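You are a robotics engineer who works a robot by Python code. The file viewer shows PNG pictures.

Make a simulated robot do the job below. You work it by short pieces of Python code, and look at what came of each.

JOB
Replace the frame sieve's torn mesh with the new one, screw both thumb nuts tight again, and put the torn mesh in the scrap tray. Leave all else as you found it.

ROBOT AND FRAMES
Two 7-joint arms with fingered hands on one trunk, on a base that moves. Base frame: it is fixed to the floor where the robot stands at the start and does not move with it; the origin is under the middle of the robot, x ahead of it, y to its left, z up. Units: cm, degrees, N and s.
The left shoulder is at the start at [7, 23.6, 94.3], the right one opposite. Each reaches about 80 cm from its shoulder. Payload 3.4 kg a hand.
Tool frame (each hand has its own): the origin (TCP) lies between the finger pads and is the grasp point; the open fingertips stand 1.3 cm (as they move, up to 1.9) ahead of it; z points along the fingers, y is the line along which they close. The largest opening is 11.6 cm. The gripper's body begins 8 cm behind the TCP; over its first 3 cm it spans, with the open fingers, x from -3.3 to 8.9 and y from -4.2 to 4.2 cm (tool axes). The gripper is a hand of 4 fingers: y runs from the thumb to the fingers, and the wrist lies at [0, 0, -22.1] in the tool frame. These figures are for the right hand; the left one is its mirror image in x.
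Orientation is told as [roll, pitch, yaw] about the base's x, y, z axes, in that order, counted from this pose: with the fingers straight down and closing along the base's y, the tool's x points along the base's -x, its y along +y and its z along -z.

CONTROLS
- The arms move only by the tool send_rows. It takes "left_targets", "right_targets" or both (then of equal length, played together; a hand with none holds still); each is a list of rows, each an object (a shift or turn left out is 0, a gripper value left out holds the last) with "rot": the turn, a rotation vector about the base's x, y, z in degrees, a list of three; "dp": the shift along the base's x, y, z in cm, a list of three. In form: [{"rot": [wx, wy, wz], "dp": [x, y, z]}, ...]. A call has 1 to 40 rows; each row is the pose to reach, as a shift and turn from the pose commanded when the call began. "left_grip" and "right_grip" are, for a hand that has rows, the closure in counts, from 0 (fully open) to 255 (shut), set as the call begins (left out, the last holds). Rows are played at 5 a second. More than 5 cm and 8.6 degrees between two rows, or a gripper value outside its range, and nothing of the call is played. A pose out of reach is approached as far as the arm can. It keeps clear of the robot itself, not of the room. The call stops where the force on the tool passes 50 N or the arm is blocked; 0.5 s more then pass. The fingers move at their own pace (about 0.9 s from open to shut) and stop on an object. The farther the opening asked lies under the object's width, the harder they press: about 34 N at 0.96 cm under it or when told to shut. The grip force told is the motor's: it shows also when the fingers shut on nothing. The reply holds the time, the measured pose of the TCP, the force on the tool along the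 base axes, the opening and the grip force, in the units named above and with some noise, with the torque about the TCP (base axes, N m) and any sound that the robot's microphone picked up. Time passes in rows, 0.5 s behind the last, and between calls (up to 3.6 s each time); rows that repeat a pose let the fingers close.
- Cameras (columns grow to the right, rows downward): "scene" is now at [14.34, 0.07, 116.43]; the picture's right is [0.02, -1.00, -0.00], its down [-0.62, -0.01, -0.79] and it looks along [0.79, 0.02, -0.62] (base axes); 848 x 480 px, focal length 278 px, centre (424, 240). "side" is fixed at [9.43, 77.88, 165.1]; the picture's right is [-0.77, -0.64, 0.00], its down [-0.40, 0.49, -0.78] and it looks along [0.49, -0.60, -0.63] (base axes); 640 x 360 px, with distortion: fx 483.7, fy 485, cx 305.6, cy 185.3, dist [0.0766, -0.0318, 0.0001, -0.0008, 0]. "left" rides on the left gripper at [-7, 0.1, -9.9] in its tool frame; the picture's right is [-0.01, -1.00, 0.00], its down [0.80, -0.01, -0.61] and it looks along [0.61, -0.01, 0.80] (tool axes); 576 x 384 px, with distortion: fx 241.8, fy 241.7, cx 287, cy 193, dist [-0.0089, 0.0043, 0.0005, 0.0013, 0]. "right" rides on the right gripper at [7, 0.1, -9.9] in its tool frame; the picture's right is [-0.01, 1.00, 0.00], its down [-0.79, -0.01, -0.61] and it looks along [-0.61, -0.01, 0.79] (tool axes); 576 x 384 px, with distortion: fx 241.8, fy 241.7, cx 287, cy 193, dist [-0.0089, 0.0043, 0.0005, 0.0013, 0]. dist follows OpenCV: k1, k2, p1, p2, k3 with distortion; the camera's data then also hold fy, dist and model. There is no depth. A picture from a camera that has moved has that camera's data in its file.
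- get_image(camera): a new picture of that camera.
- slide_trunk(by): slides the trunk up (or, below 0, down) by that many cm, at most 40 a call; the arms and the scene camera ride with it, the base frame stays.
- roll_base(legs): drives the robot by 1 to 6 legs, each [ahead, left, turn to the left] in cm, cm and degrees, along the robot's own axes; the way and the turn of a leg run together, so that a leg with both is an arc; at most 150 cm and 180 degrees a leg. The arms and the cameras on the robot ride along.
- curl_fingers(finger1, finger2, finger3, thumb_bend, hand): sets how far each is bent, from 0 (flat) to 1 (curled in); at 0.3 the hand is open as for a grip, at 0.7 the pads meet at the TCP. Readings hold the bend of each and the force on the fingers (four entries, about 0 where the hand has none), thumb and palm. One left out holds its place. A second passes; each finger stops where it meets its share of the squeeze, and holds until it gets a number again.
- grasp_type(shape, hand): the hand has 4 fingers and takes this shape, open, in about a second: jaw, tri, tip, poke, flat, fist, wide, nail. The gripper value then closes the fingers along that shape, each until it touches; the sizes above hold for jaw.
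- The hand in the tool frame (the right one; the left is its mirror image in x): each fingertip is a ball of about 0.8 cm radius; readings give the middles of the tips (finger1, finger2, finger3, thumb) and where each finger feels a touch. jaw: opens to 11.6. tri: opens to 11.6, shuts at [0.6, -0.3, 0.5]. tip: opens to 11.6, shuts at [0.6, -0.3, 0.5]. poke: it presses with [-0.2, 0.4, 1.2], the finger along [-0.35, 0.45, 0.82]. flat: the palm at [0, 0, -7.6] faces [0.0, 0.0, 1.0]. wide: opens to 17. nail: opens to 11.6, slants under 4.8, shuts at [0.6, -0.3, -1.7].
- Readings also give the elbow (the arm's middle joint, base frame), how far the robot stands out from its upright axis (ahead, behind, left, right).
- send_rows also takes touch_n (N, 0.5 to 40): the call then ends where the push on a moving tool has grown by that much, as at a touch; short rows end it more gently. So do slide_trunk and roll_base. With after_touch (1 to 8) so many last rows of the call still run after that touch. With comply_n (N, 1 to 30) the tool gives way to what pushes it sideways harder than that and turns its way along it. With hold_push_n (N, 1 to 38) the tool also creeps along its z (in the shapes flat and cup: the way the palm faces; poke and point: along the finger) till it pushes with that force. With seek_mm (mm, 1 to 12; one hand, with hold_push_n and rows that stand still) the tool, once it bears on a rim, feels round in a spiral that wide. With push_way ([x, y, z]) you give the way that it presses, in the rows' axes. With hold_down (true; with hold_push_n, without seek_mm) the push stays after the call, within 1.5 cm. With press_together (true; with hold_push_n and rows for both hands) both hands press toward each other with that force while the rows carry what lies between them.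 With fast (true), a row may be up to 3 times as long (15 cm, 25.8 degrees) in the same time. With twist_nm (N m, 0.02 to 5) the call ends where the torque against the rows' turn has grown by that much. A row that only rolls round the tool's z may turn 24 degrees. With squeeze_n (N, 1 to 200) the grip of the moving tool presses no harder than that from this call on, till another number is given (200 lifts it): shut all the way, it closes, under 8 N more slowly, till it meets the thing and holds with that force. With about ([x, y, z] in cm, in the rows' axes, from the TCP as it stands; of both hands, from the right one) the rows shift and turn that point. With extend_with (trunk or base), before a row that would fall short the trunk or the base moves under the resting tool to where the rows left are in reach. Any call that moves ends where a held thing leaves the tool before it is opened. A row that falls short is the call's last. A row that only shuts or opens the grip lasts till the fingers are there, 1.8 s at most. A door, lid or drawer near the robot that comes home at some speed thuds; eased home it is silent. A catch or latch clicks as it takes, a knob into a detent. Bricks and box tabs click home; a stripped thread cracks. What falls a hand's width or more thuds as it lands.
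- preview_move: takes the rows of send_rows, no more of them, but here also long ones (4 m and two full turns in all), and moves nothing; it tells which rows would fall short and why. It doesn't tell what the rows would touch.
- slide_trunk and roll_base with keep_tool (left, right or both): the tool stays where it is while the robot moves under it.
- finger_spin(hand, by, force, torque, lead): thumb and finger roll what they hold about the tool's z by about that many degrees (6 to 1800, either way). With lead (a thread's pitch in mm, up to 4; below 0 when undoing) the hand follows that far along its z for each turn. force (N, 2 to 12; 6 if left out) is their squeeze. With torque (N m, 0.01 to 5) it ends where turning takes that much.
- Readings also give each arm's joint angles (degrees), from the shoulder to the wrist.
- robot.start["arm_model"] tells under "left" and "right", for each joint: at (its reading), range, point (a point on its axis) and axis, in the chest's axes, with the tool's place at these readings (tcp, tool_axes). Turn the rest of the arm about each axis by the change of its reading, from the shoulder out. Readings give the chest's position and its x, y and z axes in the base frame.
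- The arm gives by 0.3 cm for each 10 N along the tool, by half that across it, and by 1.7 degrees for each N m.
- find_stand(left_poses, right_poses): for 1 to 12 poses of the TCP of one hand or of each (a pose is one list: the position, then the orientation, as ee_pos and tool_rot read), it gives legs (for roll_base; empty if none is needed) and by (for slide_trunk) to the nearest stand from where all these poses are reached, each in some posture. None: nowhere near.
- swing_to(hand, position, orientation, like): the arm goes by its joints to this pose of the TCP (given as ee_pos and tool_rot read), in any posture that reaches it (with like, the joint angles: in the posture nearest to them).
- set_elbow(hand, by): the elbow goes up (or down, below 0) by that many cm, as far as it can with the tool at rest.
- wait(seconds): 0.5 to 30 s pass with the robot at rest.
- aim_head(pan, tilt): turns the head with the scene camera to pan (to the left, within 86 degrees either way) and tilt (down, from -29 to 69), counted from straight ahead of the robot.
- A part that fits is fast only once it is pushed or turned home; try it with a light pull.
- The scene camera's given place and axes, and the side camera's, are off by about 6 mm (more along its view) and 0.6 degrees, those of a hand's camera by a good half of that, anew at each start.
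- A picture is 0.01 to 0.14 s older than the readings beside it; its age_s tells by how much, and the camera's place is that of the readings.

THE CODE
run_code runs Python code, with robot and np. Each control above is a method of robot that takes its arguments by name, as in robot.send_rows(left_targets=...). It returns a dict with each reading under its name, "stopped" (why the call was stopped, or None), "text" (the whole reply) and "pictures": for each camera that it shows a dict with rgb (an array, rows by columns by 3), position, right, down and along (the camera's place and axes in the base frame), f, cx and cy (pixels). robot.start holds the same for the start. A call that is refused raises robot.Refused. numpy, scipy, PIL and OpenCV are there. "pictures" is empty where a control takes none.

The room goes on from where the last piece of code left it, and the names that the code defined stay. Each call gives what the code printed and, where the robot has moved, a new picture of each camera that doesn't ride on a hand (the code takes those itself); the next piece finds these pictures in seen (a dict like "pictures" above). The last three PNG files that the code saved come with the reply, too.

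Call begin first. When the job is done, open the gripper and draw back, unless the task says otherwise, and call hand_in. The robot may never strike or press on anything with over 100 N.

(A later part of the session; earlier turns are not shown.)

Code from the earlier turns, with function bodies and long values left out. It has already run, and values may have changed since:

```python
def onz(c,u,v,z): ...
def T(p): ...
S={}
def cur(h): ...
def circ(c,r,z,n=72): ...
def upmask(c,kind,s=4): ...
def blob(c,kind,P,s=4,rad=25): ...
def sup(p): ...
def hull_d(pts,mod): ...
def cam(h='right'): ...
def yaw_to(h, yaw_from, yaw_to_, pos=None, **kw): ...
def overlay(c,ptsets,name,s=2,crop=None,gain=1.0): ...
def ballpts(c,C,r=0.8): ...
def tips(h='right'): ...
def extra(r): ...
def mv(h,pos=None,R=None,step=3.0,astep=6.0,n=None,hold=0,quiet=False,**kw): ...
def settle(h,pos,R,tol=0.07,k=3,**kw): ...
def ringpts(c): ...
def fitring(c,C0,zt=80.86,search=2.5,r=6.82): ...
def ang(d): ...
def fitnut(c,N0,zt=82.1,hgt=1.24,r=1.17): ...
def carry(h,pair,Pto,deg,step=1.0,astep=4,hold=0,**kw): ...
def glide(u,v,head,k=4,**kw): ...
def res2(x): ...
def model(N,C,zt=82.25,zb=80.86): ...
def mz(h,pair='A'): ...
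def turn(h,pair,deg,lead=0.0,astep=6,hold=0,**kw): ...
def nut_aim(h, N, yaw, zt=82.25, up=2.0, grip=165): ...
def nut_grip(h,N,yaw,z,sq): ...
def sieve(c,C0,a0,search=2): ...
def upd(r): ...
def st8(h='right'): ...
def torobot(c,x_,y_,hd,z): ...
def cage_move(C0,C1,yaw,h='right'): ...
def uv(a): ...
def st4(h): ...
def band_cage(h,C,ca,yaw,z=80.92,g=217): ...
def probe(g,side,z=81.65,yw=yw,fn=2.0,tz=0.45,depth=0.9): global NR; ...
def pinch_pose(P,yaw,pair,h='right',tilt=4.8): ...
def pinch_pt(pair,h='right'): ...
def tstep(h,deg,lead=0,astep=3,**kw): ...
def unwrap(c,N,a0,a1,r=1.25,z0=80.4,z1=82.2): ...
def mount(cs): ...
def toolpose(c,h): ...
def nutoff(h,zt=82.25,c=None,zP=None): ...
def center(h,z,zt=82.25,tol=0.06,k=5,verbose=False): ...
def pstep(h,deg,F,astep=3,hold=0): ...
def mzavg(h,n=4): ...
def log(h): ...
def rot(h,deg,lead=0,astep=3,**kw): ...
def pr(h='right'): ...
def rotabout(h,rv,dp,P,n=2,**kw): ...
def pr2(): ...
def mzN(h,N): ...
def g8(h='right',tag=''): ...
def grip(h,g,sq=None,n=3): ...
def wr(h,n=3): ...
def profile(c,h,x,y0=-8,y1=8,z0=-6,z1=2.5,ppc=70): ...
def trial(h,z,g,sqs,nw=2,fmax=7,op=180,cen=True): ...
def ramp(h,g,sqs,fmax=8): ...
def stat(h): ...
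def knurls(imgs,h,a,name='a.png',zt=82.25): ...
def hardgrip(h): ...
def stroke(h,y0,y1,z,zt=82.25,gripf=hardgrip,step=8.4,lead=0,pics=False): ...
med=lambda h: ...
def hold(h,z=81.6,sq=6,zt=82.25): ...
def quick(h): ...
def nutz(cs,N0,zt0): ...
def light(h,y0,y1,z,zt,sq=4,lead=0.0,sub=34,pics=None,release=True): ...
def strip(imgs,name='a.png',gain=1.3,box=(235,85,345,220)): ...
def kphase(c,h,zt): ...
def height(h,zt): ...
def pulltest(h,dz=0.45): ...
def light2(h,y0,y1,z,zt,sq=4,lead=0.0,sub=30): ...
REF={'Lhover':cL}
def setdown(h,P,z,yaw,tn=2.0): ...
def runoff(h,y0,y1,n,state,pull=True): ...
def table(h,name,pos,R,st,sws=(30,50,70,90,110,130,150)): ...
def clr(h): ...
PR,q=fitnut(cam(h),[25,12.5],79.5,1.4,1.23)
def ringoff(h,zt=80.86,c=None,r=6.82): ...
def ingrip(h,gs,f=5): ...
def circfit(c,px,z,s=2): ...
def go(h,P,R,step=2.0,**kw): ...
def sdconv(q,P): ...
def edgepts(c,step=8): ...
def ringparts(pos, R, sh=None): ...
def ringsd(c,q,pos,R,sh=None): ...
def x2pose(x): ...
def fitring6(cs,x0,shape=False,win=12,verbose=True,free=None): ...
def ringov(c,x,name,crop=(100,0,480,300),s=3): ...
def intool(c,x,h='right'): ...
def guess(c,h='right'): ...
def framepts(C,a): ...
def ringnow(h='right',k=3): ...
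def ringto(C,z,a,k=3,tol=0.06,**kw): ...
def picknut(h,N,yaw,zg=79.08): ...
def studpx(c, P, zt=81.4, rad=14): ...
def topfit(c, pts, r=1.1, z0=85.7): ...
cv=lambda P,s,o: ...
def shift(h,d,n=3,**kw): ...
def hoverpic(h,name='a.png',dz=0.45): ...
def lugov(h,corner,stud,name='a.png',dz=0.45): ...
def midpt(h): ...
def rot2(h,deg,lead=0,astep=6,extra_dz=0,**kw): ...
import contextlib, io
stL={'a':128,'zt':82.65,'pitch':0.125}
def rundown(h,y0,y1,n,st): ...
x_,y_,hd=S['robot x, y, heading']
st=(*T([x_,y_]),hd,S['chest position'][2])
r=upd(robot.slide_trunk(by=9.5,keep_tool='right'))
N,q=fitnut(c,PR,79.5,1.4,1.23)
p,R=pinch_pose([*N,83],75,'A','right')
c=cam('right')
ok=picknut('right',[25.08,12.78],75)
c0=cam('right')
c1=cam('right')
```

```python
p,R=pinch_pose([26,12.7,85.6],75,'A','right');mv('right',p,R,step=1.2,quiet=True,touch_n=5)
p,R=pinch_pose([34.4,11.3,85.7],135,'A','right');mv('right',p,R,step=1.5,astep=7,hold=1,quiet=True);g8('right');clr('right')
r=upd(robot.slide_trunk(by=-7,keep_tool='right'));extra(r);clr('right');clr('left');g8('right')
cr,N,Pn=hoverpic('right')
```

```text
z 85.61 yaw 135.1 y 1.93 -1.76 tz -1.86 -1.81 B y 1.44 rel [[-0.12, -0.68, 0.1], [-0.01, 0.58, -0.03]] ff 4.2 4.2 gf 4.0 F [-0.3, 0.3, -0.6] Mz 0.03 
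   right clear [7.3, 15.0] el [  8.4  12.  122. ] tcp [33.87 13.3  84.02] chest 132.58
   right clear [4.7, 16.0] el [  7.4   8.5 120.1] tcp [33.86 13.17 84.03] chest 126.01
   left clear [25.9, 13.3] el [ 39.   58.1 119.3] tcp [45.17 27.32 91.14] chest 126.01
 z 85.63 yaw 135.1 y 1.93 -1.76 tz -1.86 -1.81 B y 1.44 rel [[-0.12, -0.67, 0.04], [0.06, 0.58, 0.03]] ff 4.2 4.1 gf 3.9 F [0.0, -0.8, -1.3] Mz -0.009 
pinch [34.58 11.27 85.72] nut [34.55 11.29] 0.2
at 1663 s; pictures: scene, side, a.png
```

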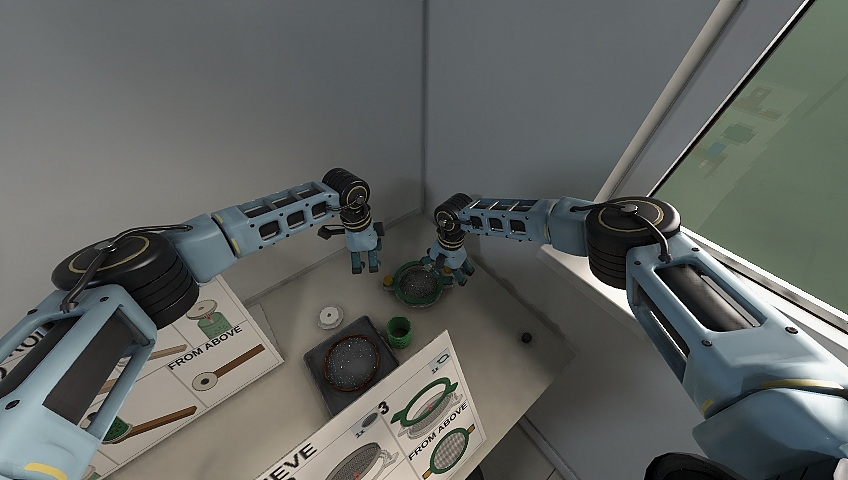

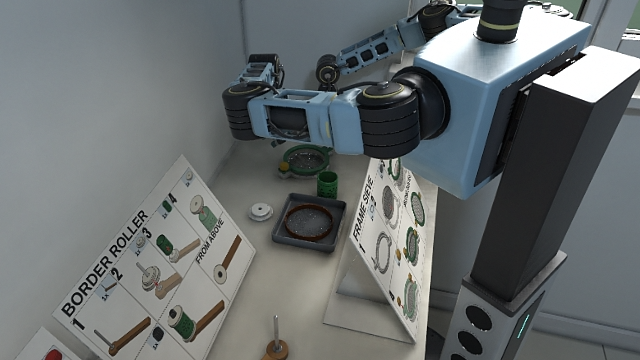

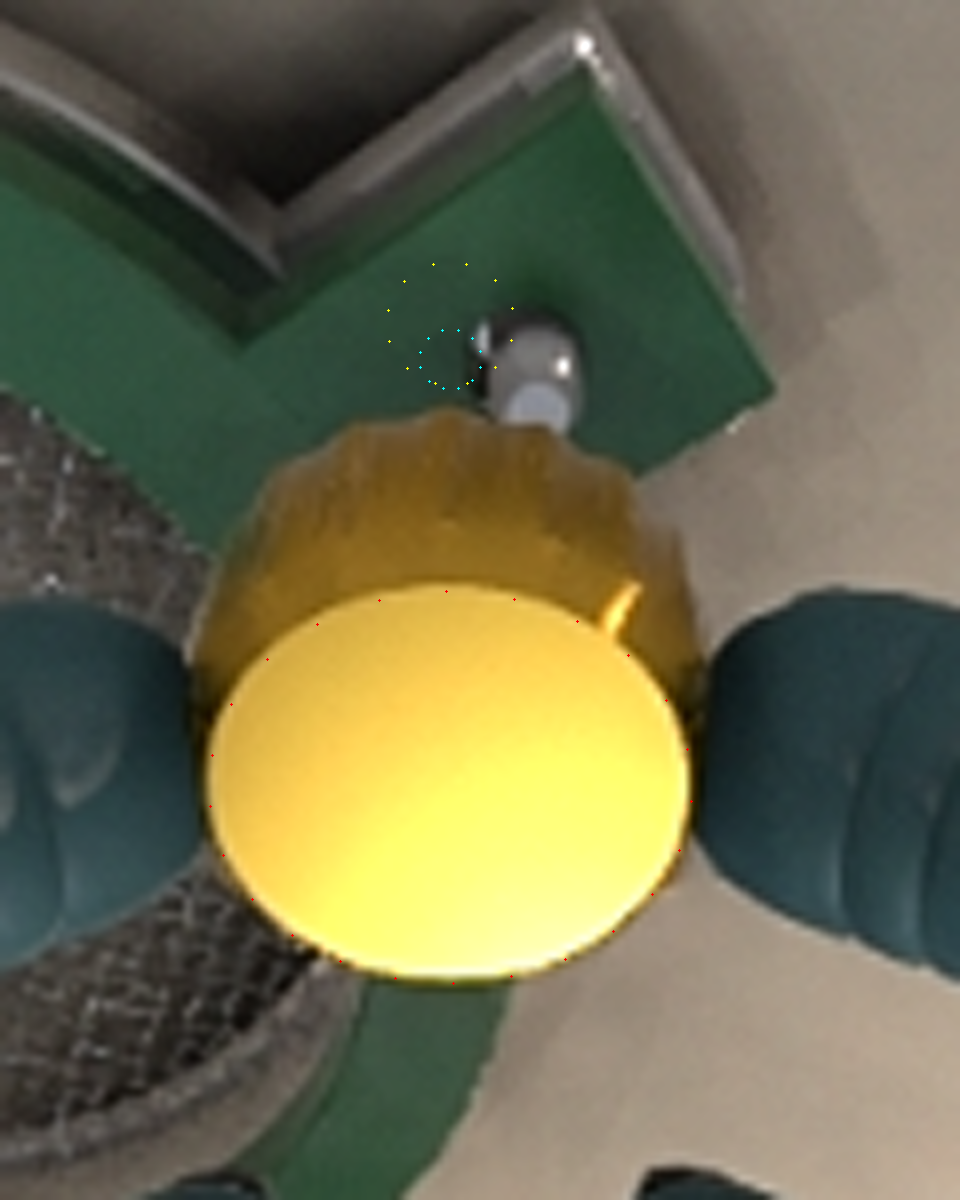

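```python
stud=T(onz(cr,*cv((538,411),8,[230,70]),81.4))[:2];print(stud,stud-N)
shift('right',[*(stud-N),0])
cr,N,Pn=hoverpic('right')
```

```text
[33.89 11.43] [-0.66  0.14]
pinch [33.86 11.51 85.62] nut [33.81 11.51] 0.19
at 1664 s; pictures: scene, side, a.png
```

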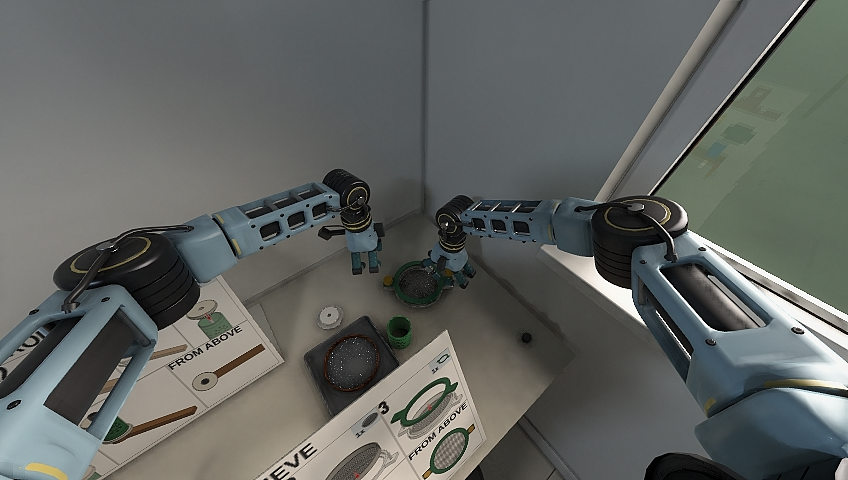

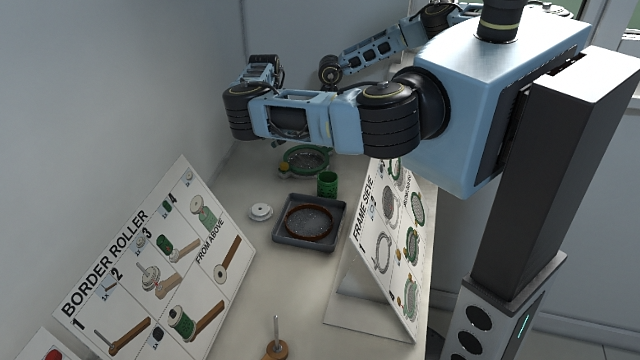

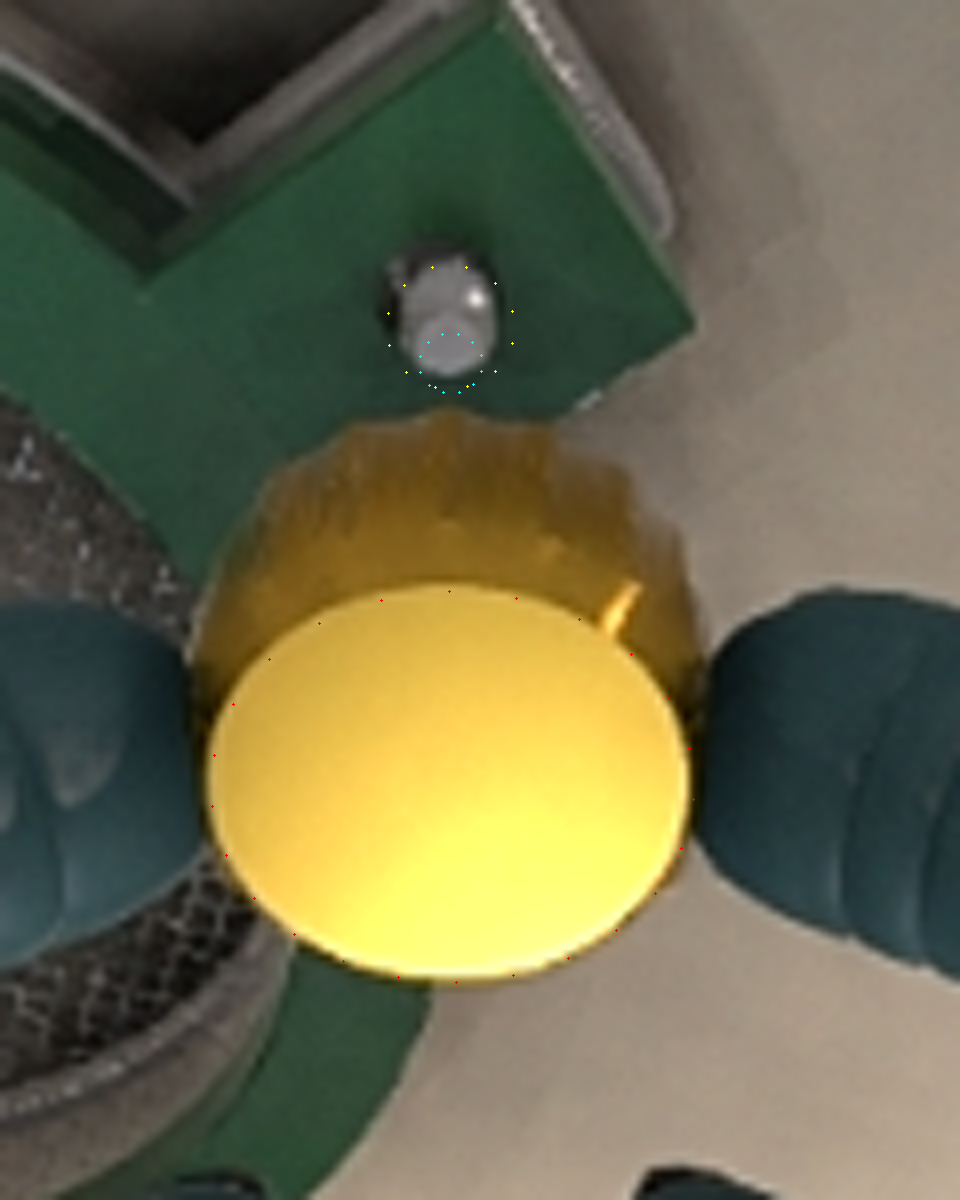

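```python
stud=T(onz(cr,*cv((448,343),8,[230,70]),81.4))[:2];d=(stud-N)*0.7;print(stud,d)
corner=[T(onz(cr,*cv(q_,8,[230,70]),80.85))[:2] for q_ in((695,325),(505,28))]
shift('right',[*d,0],n=2)
dz=83.0-85.63
r=upd(robot.send_rows(right_targets=[{'dp':[0,0,dz*(i+1)/6]} for i in range(6)]+[{'dp':[0,0,dz]}],touch_n=2));extra(r);g8('right')
c1=lugov('right',corner,stud)
```

```text
[33.87 11.39] [ 0.04 -0.09]
 z 83.01 yaw 135.2 y 1.93 -1.76 tz -1.86 -1.81 B y 1.44 rel [[-0.2, -0.58, 0.08], [0.04, 0.59, -0.01]] ff 4.2 4.2 gf 3.9 F [0.7, 0.0, -0.9] Mz -0.03 
pinch [33.95 11.38 82.91] nut [33.93 11.39] 0.22
at 1666 s; pictures: scene, side, a.png
```

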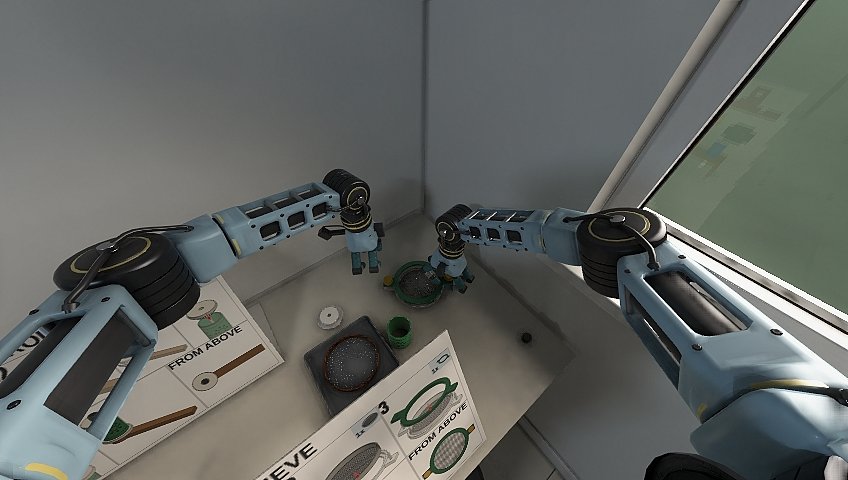

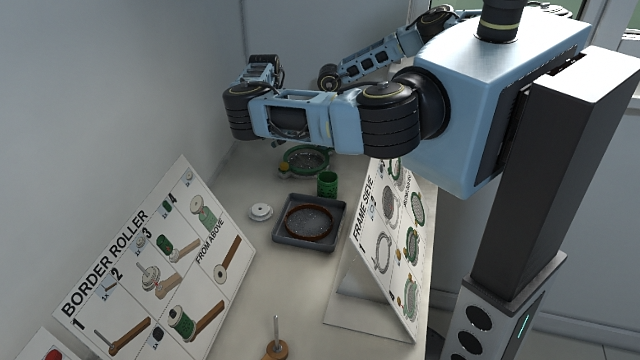

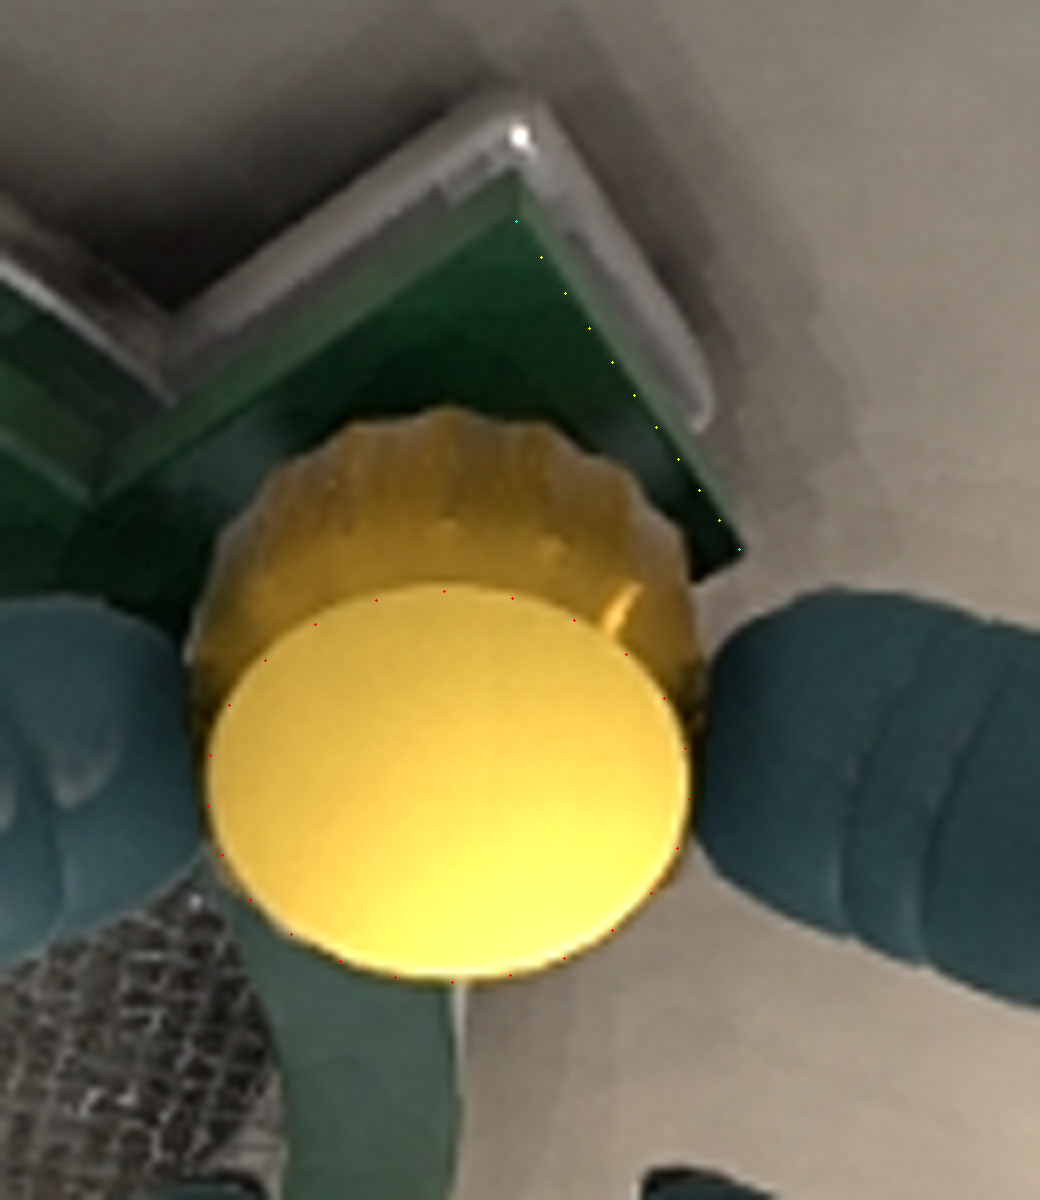

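```python
r=upd(robot.send_rows(right_targets=[{'dp':[0,0,-0.06*(i+1)]} for i in range(17)],touch_n=1.5));extra(r);g8('right')
upd(robot.wait(seconds=0.5));g8('right');extra(S)
ims=[cam('right')]
if pinch_pt('A','right')[2]<82.4:
    for i in range(4):
        rot2('right',-30,lead=0.125,extra_dz=-0.04 if i<2 else 0);g8('right');ims.append(cam('right'))
        if not stat('right'): print('abort');break
    else:
        F=pulltest('right');ims.append(cam('right'));print('pull',F);shift('right',[0,0,-0.45],n=3);g8('right')
strip(ims,box=(220,80,360,230));clr('right')
```

```text
>> ["stopped in row 17 (right hand): the force on the tool changed by as much as was asked; the commanded pose now lies on the row's line, as far along as the tool got"]
 z 82.26 yaw 135.2 y 1.93 -1.78 tz -1.86 -1.72 B y 1.44 rel [[-0.13, -0.61, 0.11], [-0.05, 0.49, -0.01]] ff 5.0 4.3 gf 3.9 F [0.0, -0.7, 0.5] Mz 0.01 stopped in row 17 (right hand): the force on the tool changed by as much as was asked; the commanded pose now lies on the row's line, as far along as the tool got
 z 82.26 yaw 135.2 y 1.93 -1.78 tz -1.86 -1.72 B y 1.44 rel [[-0.16, -0.58, 0.18], [-0.1, 0.59, 0.04]] ff 5.1 4.4 gf 4.0 F [-0.56, -0.58, 0.9] Mz 0.016 
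 z 82.28 yaw 105.3 y 1.93 -1.78 tz -1.86 -1.72 B y 1.44 rel [[-0.15, -0.61, 0.03], [-0.09, 0.67, -0.08]] ff 5.2 4.9 gf 4.2 F [-0.7, 1.6, 1.4] Mz 0.005 
 z 82.10 yaw 75.1 y 1.93 -1.78 tz -1.86 -1.72 B y 1.44 rel [[-0.19, -0.61, 0.08], [-0.05, 0.55, 0.04]] ff 5.2 5.0 gf 4.0 F [0.3, 0.5, 2.4] Mz 0.047 
 z 82.12 yaw 45.2 y 1.93 -1.78 tz -1.86 -1.72 B y 1.44 rel [[-0.09, -0.66, 0.04], [-0.02, 0.57, 0.03]] ff 4.8 5.1 gf 4.1 F [0.7, -0.6, 1.0] Mz 0.031 
 z 82.15 yaw 15.1 y 1.96 -1.78 tz -1.72 -1.72 B y 1.44 rel [[-0.02, -0.63, 0.0], [-0.08, 0.57, 0.04]] ff 5.2 4.5 gf 4.1 F [0.0, 0.4, 1.8] Mz -0.002 
pull -2.0
 z 82.23 yaw 15.1 y 1.96 -1.78 tz -1.72 -1.72 B y 1.44 rel [[0.02, -0.67, 0.05], [-0.08, 0.55, 0.03]] ff 4.6 4.9 gf 4.1 F [-0.26, -0.79, 0.85] Mz -0.0 
   right clear [5.4, 14.7] el [  8.    9.9 118.4] tcp [35.81 10.95 80.62] chest 126.05
at 1679 s; pictures: scene, side, a.png
```

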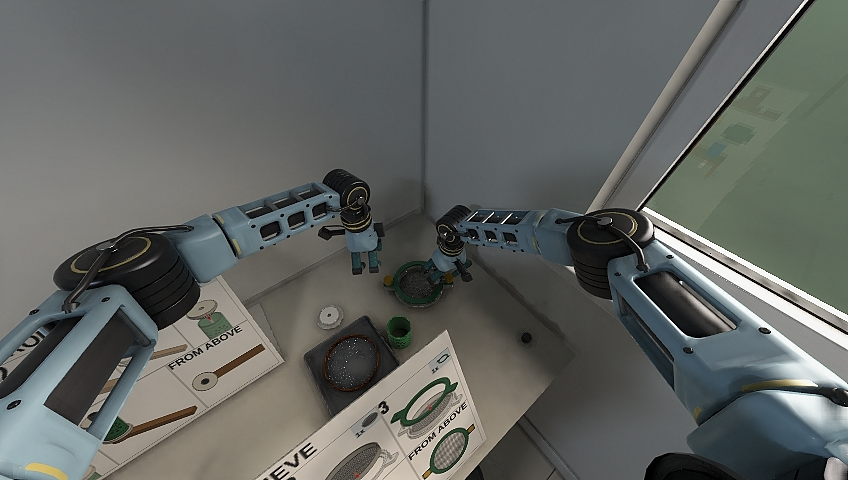

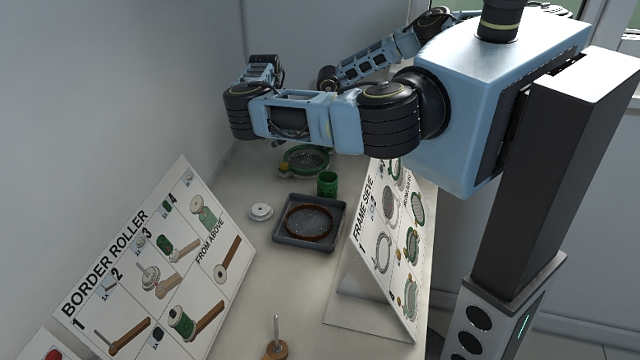

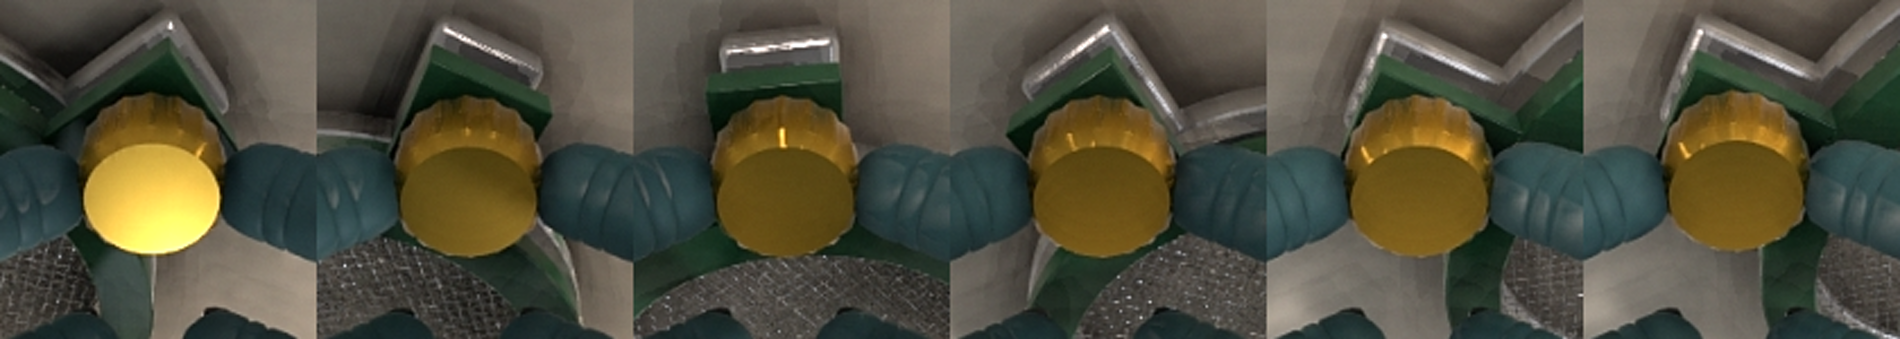

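```python
grip('right',186)
stR={'a':120,'zt':82.65,'pitch':0.125}
print(rundown('right',135,15,7,stR));strip(list(stR['c']),box=(200,70,380,240));clr('right')
```

```text
N [33.9  11.34] z2 82.31 dphase [-1.9  1.4 -0.2 -0.1] Mz [0.016, 0.012, 0.016, 0.042] total 240 zt 82.65
N [33.91 11.22] z2 82.26 dphase [-2.1  1.9  0.8  0.5] Mz [0.084, 0.049, 0.031, 0.051] total 360 zt 82.61
N [33.75 11.35] z2 82.18 dphase [-6.3  3.7  1.4  0.2] Mz [0.032, 0.012, 0.043, 0.061] total 480 zt 82.57
N [33.68 11.35] z2 82.4 dphase [ 0.1  4.4  1.1 -0.8] Mz [-0.003, 0.04, 0.033, 0.036] total 600 zt 82.52
N [33.63 11.39] z2 82.22 dphase [-1.2  0.1  0.5  0.5] Mz [0.021, 0.012, 0.016, 0.038] total 720 zt 82.48
N [33.62 11.37] z2 82.18 dphase [-1.6  0.5  0.1  0.3] Mz [0.048, 0.026, 0.004, 0.028] total 840 zt 82.44
N [33.5  11.24] z2 82.16 dphase [-6.   4.5  0.2  0. ] Mz [-0.006, 0.031, 0.03, 0.019] total 960 zt 82.4
more
   right clear [5.2, 14.6] el [  7.8   9.7 118.4] tcp [35.64 10.9  80.31] chest 125.92
at 1766 s; pictures: scene, side, a.png
```

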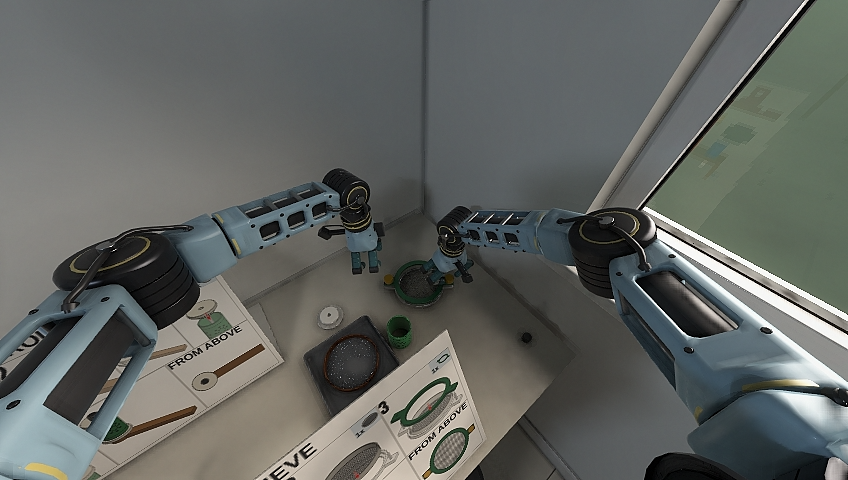

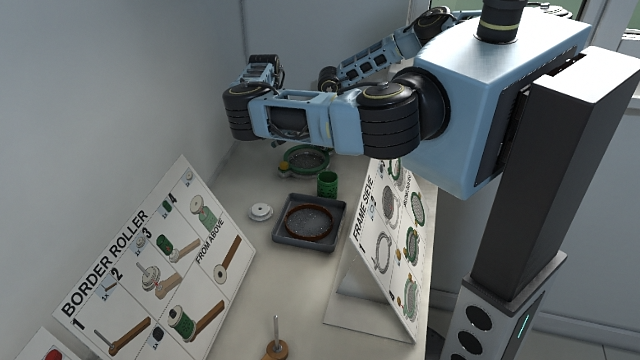

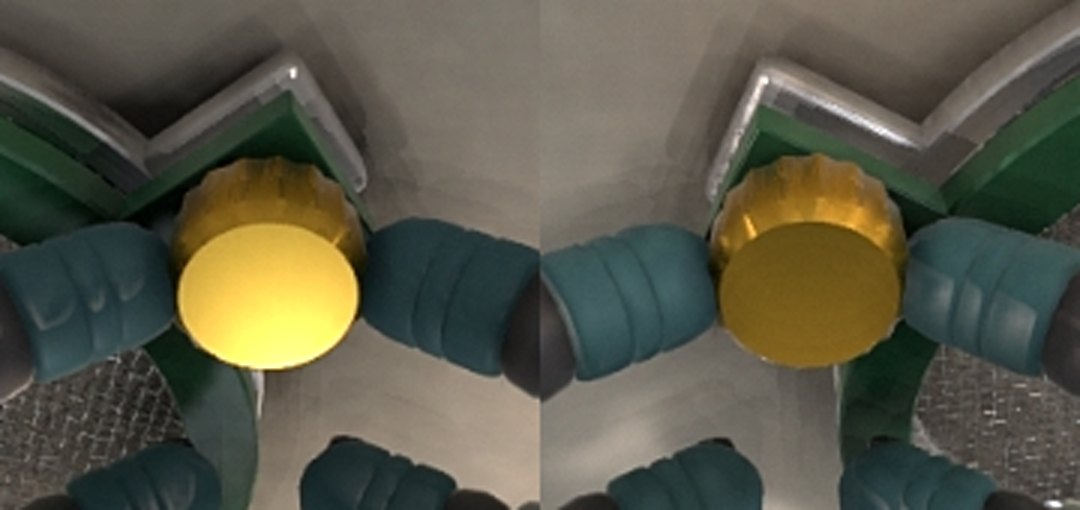

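```python
def lugang(c,C0,a0):
    x=fitring6([c],[*C0,80.85,0,0,a0],free=[0,1,5],verbose=False);return x
def toseat(h,y0,y1,n,st,sq=4):
    for k in range(n):
        zt=st['zt'];rot(h,y0-S[h+'_tool_rot'][2],astep=8.4)
        N,dt=center(h,zt-0.48,zt,tol=0.06)
        with contextlib.redirect_stdout(io.StringIO()) as f: ok=ramp(h,232,[sq],fmax=5)
        if not ok: print(f.getvalue());return 'abort'
        ims=[cam(h)];ph=[kphase(ims[0],h,zt)[0]];D=[];M=[];m=int(round((y0-y1)/30));seat=False
        for i in range(m):
            rot2(h,-30,lead=st['pitch'],astep=8.5);ims.append(cam(h));ph.append(kphase(ims[-1],h,zt)[0]);D.append(round((ph[-1]-ph[-2]+10)%20-10,1));M.append(mz(h));st['a']+=30
            if not stat(h): g8(h,'ABORT');grip(h,186);return 'abort'
            if len(D)>1 and abs(D[-1])>6 and abs(D[-2])>4: seat=True;break
        st['c']=ims;print('N',N,'dphase',D,'Mz',M,'total',st['a']);grip(h,186)
        st['zt']=max(82.25,zt-st['pitch']*(y0-y1)/360)
        if seat: return 'seat'
    return 'more'
stR['zt']=82.33
print(toseat('right',135,15,4,stR));strip(stR['c'],box=(220,80,360,230))
```

```text
ABORT z 81.84 yaw 75.0 y 1.91 -1.93 tz -1.79 -1.66 B y 1.40 rel [[0.19, -0.62, 0.0], [0.33, 0.61, -0.08]] ff 2.2 2.8 gf 2.6 F [0.8, 1.1, 0.6] Mz 0.01 
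abort
at 1777 s; pictures: scene, side, a.png
```

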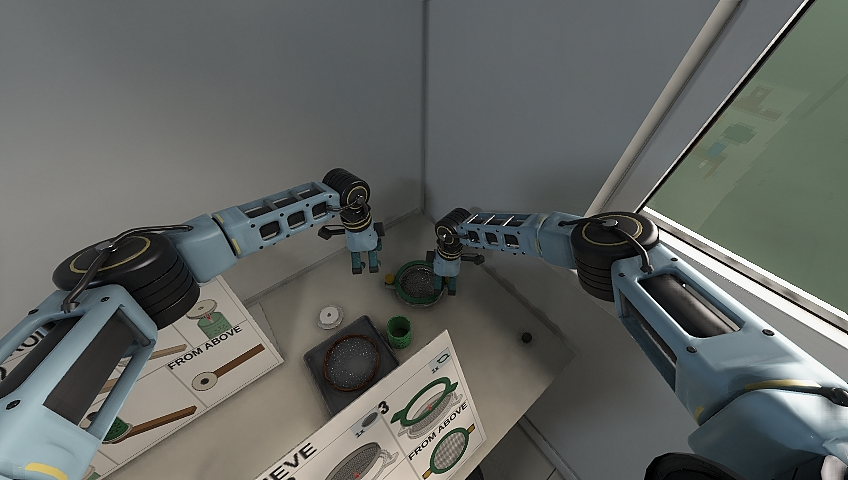

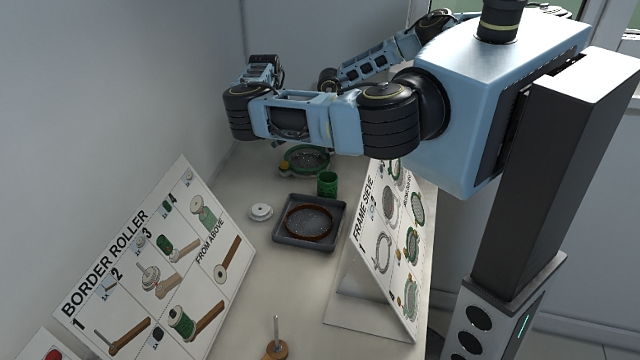

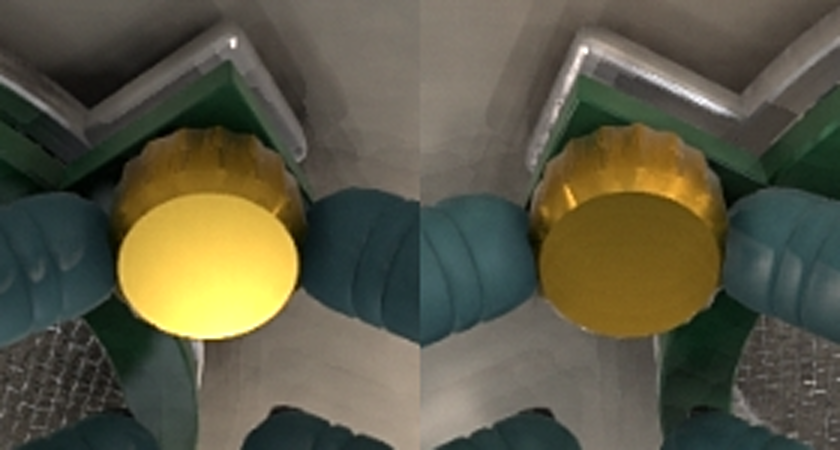

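```python
def probe(h,y0,n,d,z,zt=82.25,gripf=None,lead=0.125,g_open=186):
    rot(h,y0-S[h+'_tool_rot'][2],astep=8.4)
    print(center(h,z,zt,tol=0.05))
    ok=gripf(h) if gripf else ramp(h,232,[4],fmax=5)
    if not ok: return None
    ims=[cam(h)];ph=[kphase(ims[0],h,zt)[0]]
    for i in range(n):
        rot2(h,d,lead=lead,astep=8.5);ims.append(cam(h));ph.append(kphase(ims[-1],h,zt)[0]);g8(h,'dph %.1f'%((ph[-1]-ph[-2]+10)%20-10))
        if not stat(h): print('ABORT');break
    grip(h,g_open);return ims
ims=probe('right',110,7,-8,81.82,82.3);strip(ims,box=(235,85,345,200))
```

```text
(array([33.57, 11.22]), array([-0.  ,  0.04]))
  sq4 z 81.85 yaw 110.0 y 1.96 -1.91 tz -1.67 -1.74 B y 1.44 rel [[-0.08, -0.63, -0.04], [0.09, 0.61, 0.05]] ff 3.3 4.3 gf 4.0 F [-0.25, 0.22, 0.05] Mz -0.002 
dph 4.2 z 81.78 yaw 102.0 y 1.96 -1.83 tz -1.67 -1.64 B y 1.44 rel [[0.13, -0.55, -0.06], [0.05, 0.59, -0.16]] ff 4.0 3.9 gf 4.1 F [-1.3, 0.7, 1.0] Mz 0.043 
dph 0.2 z 81.76 yaw 94.1 y 1.96 -1.83 tz -1.67 -1.64 B y 1.44 rel [[0.0, -0.57, -0.11], [0.04, 0.66, -0.06]] ff 4.1 3.7 gf 4.2 F [-0.9, -0.1, 0.4] Mz 0.088 
dph 1.2 z 81.77 yaw 86.3 y 1.96 -1.83 tz -1.67 -1.64 B y 1.44 rel [[-0.02, -0.72, -0.03], [0.02, 0.61, -0.11]] ff 3.9 3.9 gf 3.6 F [-0.6, -0.7, 0.1] Mz 0.021 
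dph 0.0 z 81.79 yaw 78.0 y 1.96 -1.83 tz -1.67 -1.64 B y 1.44 rel [[-0.04, -0.63, -0.04], [0.12, 0.57, -0.13]] ff 3.8 3.9 gf 4.1 F [-1.0, -0.2, -0.2] Mz 0.039 
dph 1.2 z 81.94 yaw 70.0 y 1.96 -1.83 tz -1.67 -1.64 B y 1.44 rel [[0.06, -0.67, -0.07], [0.05, 0.67, 0.0]] ff 3.9 3.8 gf 3.8 F [-0.8, 0.3, -0.8] Mz 0.057 
dph -0.5 z 81.86 yaw 62.1 y 1.96 -1.83 tz -1.67 -1.64 B y 1.44 rel [[0.04, -0.68, -0.05], [0.08, 0.67, -0.05]] ff 3.9 3.8 gf 3.9 F [-0.5, 0.2, 0.5] Mz 0.031 
dph 1.3 z 81.74 yaw 54.2 y 1.96 -1.83 tz -1.67 -1.64 B y 1.44 rel [[0.04, -0.62, 0.01], [-0.03, 0.65, -0.09]] ff 3.4 4.1 gf 3.8 F [0.3, 0.3, -0.3] Mz 0.039
at 1787 s; pictures: scene, side, a.png
```

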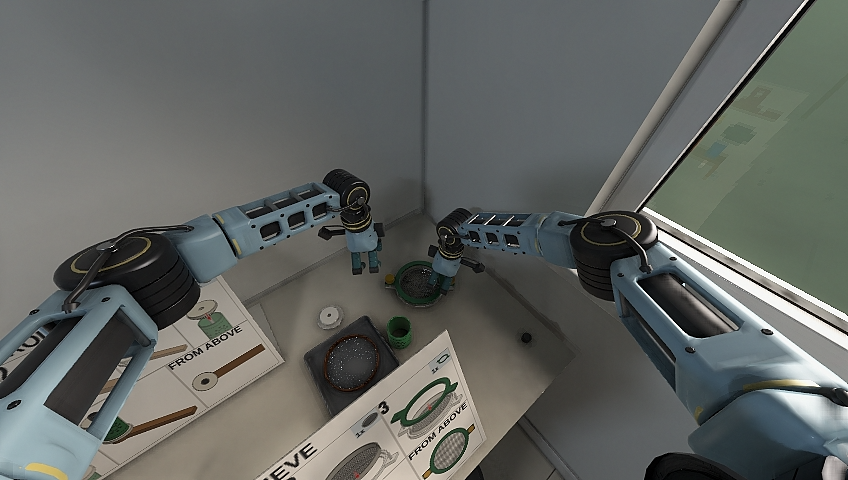

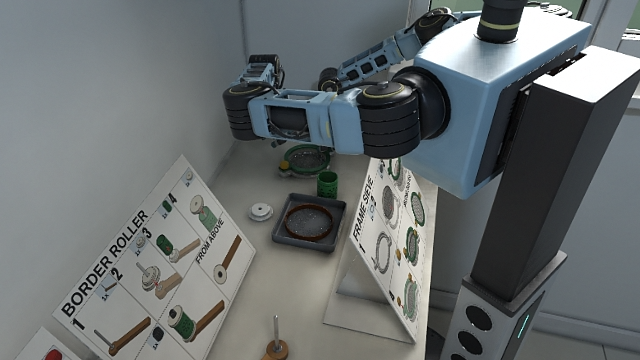

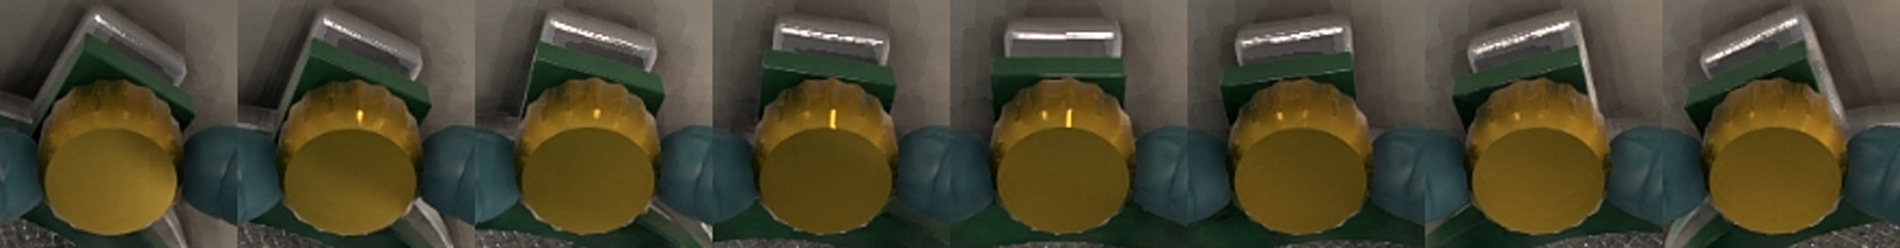

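```python
stR['a']=1070;stR['zt']=82.3
print(toseat('right',135,15,5,stR,sq=5));strip(stR['c'],box=(220,80,360,230))
```

```text
N [33.33 11.26] dphase [1.7, 1.0, -0.9, 2.0] Mz [0.053, 0.054, -0.023, -0.008] total 1190
ABORT z 81.67 yaw 15.4 y 1.46 -1.63 tz -1.80 -1.80 B y 1.21 rel [[0.23, -0.13, 0.23], [0.11, 0.34, 0.3]] ff 4.4 6.7 gf 5.3 F [-0.3, -1.1, 2.0] Mz 0.06 
abort
at 1812 s; pictures: scene, side, a.png
```

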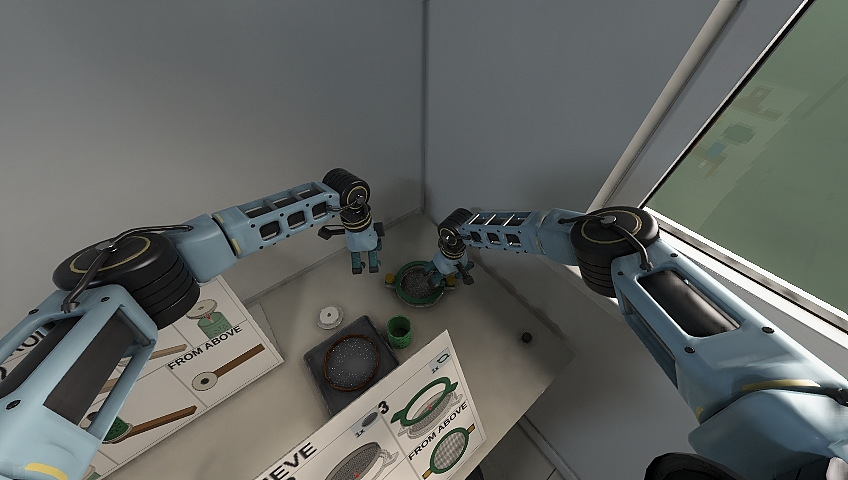

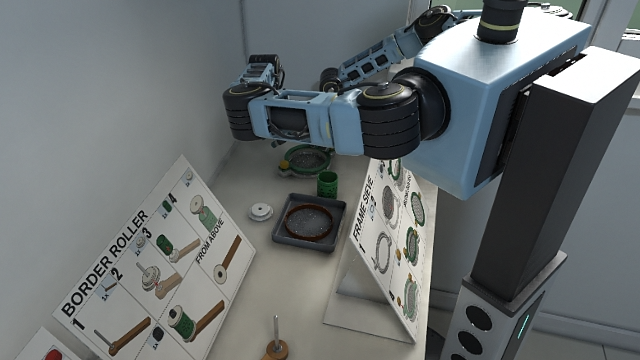

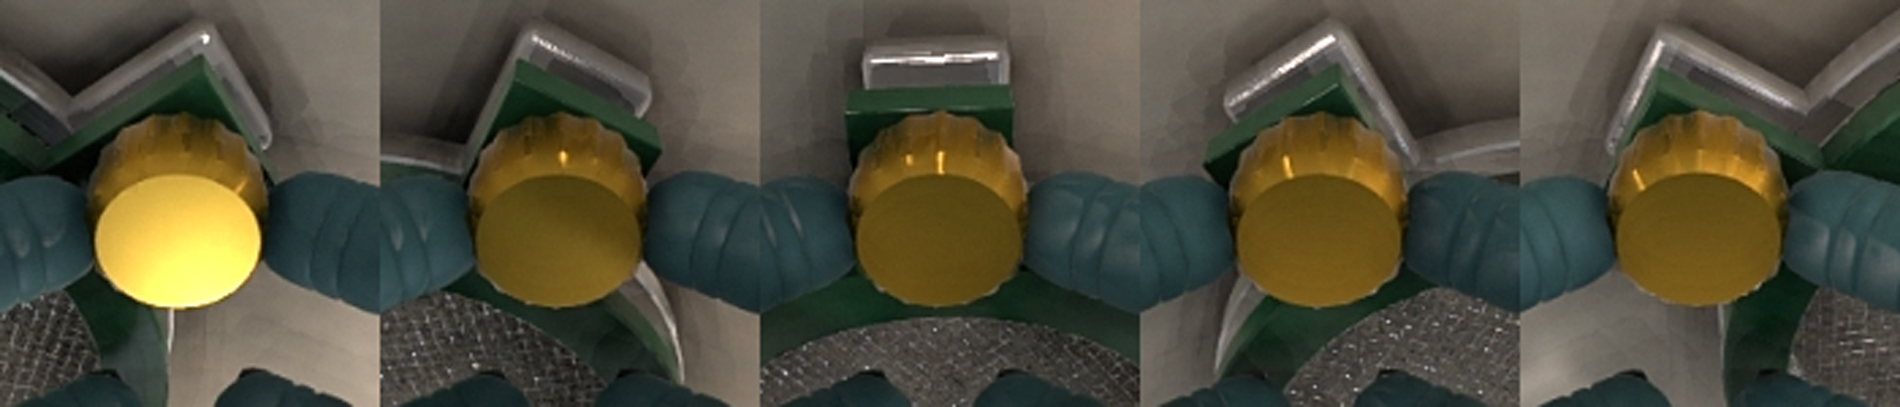

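```python
g8('right');c0=cam('right');print(nutoff('right',82.25))
ims=probe('right',110,7,-8,81.72,82.25);strip([c0]+ims,box=(235,85,345,200))
```

```text
z 81.68 yaw 15.4 y 2.40 -2.43 tz -1.80 -1.80 B y 2.29 rel [[0.36, -0.07, 0.88], None] ff 2.7 0.1 gf 0.0 F [0.0, -0.79, 2.18] Mz 0.034 
(array([33.07, 11.36]), array([-0.14, -0.04]), array([ 0.13, -0.06]))
(array([32.99, 12.03]), array([-0.02,  0.04]))
  sq4 z 81.64 yaw 109.5 y 1.87 -1.75 tz -1.78 -1.82 B y 1.50 rel [[-0.03, -0.57, 0.01], [0.05, 0.58, 0.02]] ff 3.7 3.7 gf 4.1 F [-0.14, -0.3, 0.07] Mz 0.042 
dph 0.3 z 81.64 yaw 101.8 y 1.87 -1.75 tz -1.78 -1.82 B y 1.50 rel [[-0.09, -0.5, -0.01], [0.09, 0.51, 0.06]] ff 3.7 3.7 gf 4.0 F [-0.1, 0.9, 0.1] Mz 0.028 
dph 0.7 z 81.73 yaw 93.8 y 1.87 -1.75 tz -1.78 -1.82 B y 1.50 rel [[-0.03, -0.62, -0.01], [0.08, 0.57, 0.07]] ff 4.1 3.5 gf 3.8 F [-0.6, 1.0, 0.8] Mz 0.051 
dph 0.3 z 81.67 yaw 85.9 y 1.87 -1.75 tz -1.78 -1.82 B y 1.50 rel [[-0.04, -0.51, -0.02], [0.03, 0.6, 0.03]] ff 3.8 3.5 gf 3.9 F [0.0, 0.1, -0.4] Mz 0.01 
dph 0.5 z 81.78 yaw 77.6 y 1.87 -1.75 tz -1.78 -1.82 B y 1.50 rel [[-0.1, -0.53, 0.01], [0.02, 0.51, 0.04]] ff 3.9 3.6 gf 4.3 F [-0.3, 0.4, 0.1] Mz 0.048 
dph 0.2 z 81.70 yaw 69.9 y 1.87 -1.75 tz -1.78 -1.82 B y 1.50 rel [[-0.08, -0.53, -0.09], [-0.02, 0.56, 0.01]] ff 3.8 3.7 gf 3.7 F [-0.1, -0.4, 1.3] Mz -0.001 
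dph 1.7 z 81.65 yaw 61.9 y 1.87 -1.75 tz -1.78 -1.82 B y 1.50 rel [[0.0, -0.55, -0.04], [0.1, 0.56, -0.04]] ff 4.2 3.4 gf 3.8 F [-1.1, 0.4, 0.4] Mz 0.023 
dph 0.5 z 81.61 yaw 53.8 y 1.87 -1.75 tz -1.78 -1.82 B y 1.50 rel [[-0.05, -0.66, -0.02], [0.04, 0.53, -0.04]] ff 3.5 4.0 gf 3.7 F [1.2, 1.0, -0.7] Mz 0.012
at 1825 s; pictures: scene, side, a.png
```

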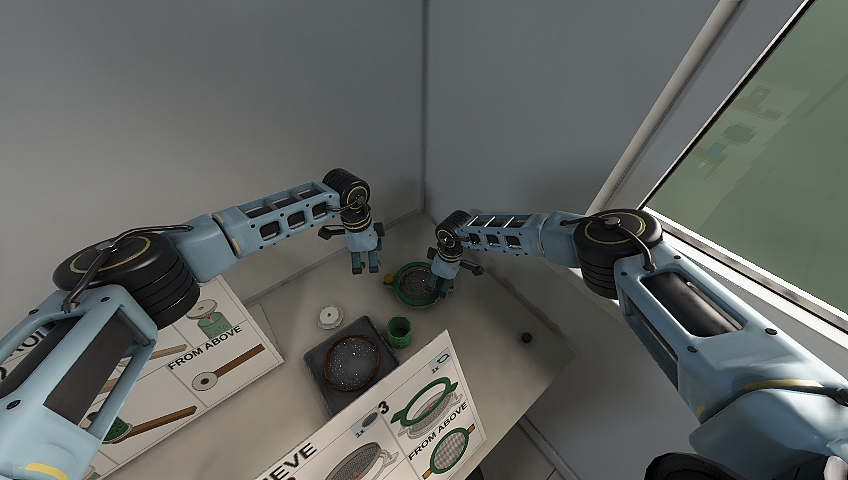

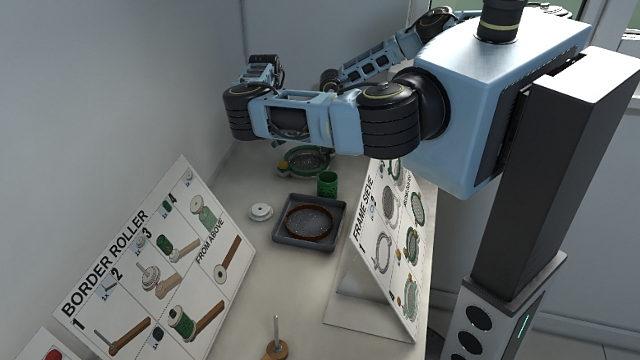

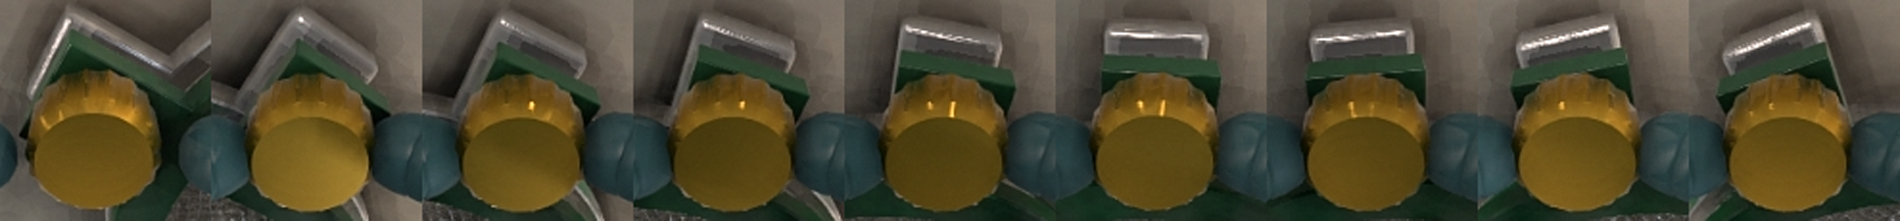

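```python
def toseat2(h,y0,y1,n,st,sq=4,z=81.75,zt=82.25,d=10):
    for k in range(n):
        rot(h,y0-S[h+'_tool_rot'][2],astep=8.4)
        N,dt=center(h,z,zt,tol=0.06)
        with contextlib.redirect_stdout(io.StringIO()) as f: ok=ramp(h,232,[sq],fmax=5)
        if not ok: print(f.getvalue());return 'abort'
        ims=[cam(h)];ph=[kphase(ims[0],h,zt)[0]];D=[];M=[];m=int(round((y0-y1)/d));res='more'
        for i in range(m):
            rot2(h,-d,lead=st['pitch'],astep=8.5);ims.append(cam(h));ph.append(kphase(ims[-1],h,zt)[0]);D.append(round((ph[-1]-ph[-2]+7)%20-7,1));M.append(mz(h));st['a']+=d
            if not stat(h): g8(h,'ABORT');res='abort';break
            if len(D)>2 and min(D[-2:])>0.45*d: res='seat';break
        st['c']=ims;print('N',N,'dphase',D,'Mz',M,'total',st['a']);grip(h,186)
        if res!='more': return res
    return 'more'
stR['a']=1366
print(toseat2('right',115,45,4,stR));strip(stR['c'],box=(235,85,345,200))
```

```text
N [32.91 11.98] dphase [1.5, -0.4, 0.5, 0.1, 0.0, 2.3, 0.2] Mz [0.028, 0.01, 0.003, -0.022, -0.005, 0.059, 0.024] total 1436
N [32.82 12.06] dphase [3.9, 0.3, 0.4, 1.4, 2.2, -2.3, 2.9] Mz [-0.005, 0.042, 0.052, 0.02, 0.044, 0.035, 0.029] total 1506
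N [32.97 12.07] dphase [5.7, 3.5, -0.3, 2.0, 5.7, -2.3, -0.2] Mz [0.04, 0.048, 0.055, 0.091, 0.031, 0.041, 0.016] total 1576
N [32.8  11.99] dphase [3.4, 2.1, 1.9, 0.3, 4.3, 3.0, 3.3] Mz [0.047, 0.044, 0.046, 0.019, 0.063, 0.05, 0.103] total 1646
more
at 1872 s; pictures: scene, side, a.png
```

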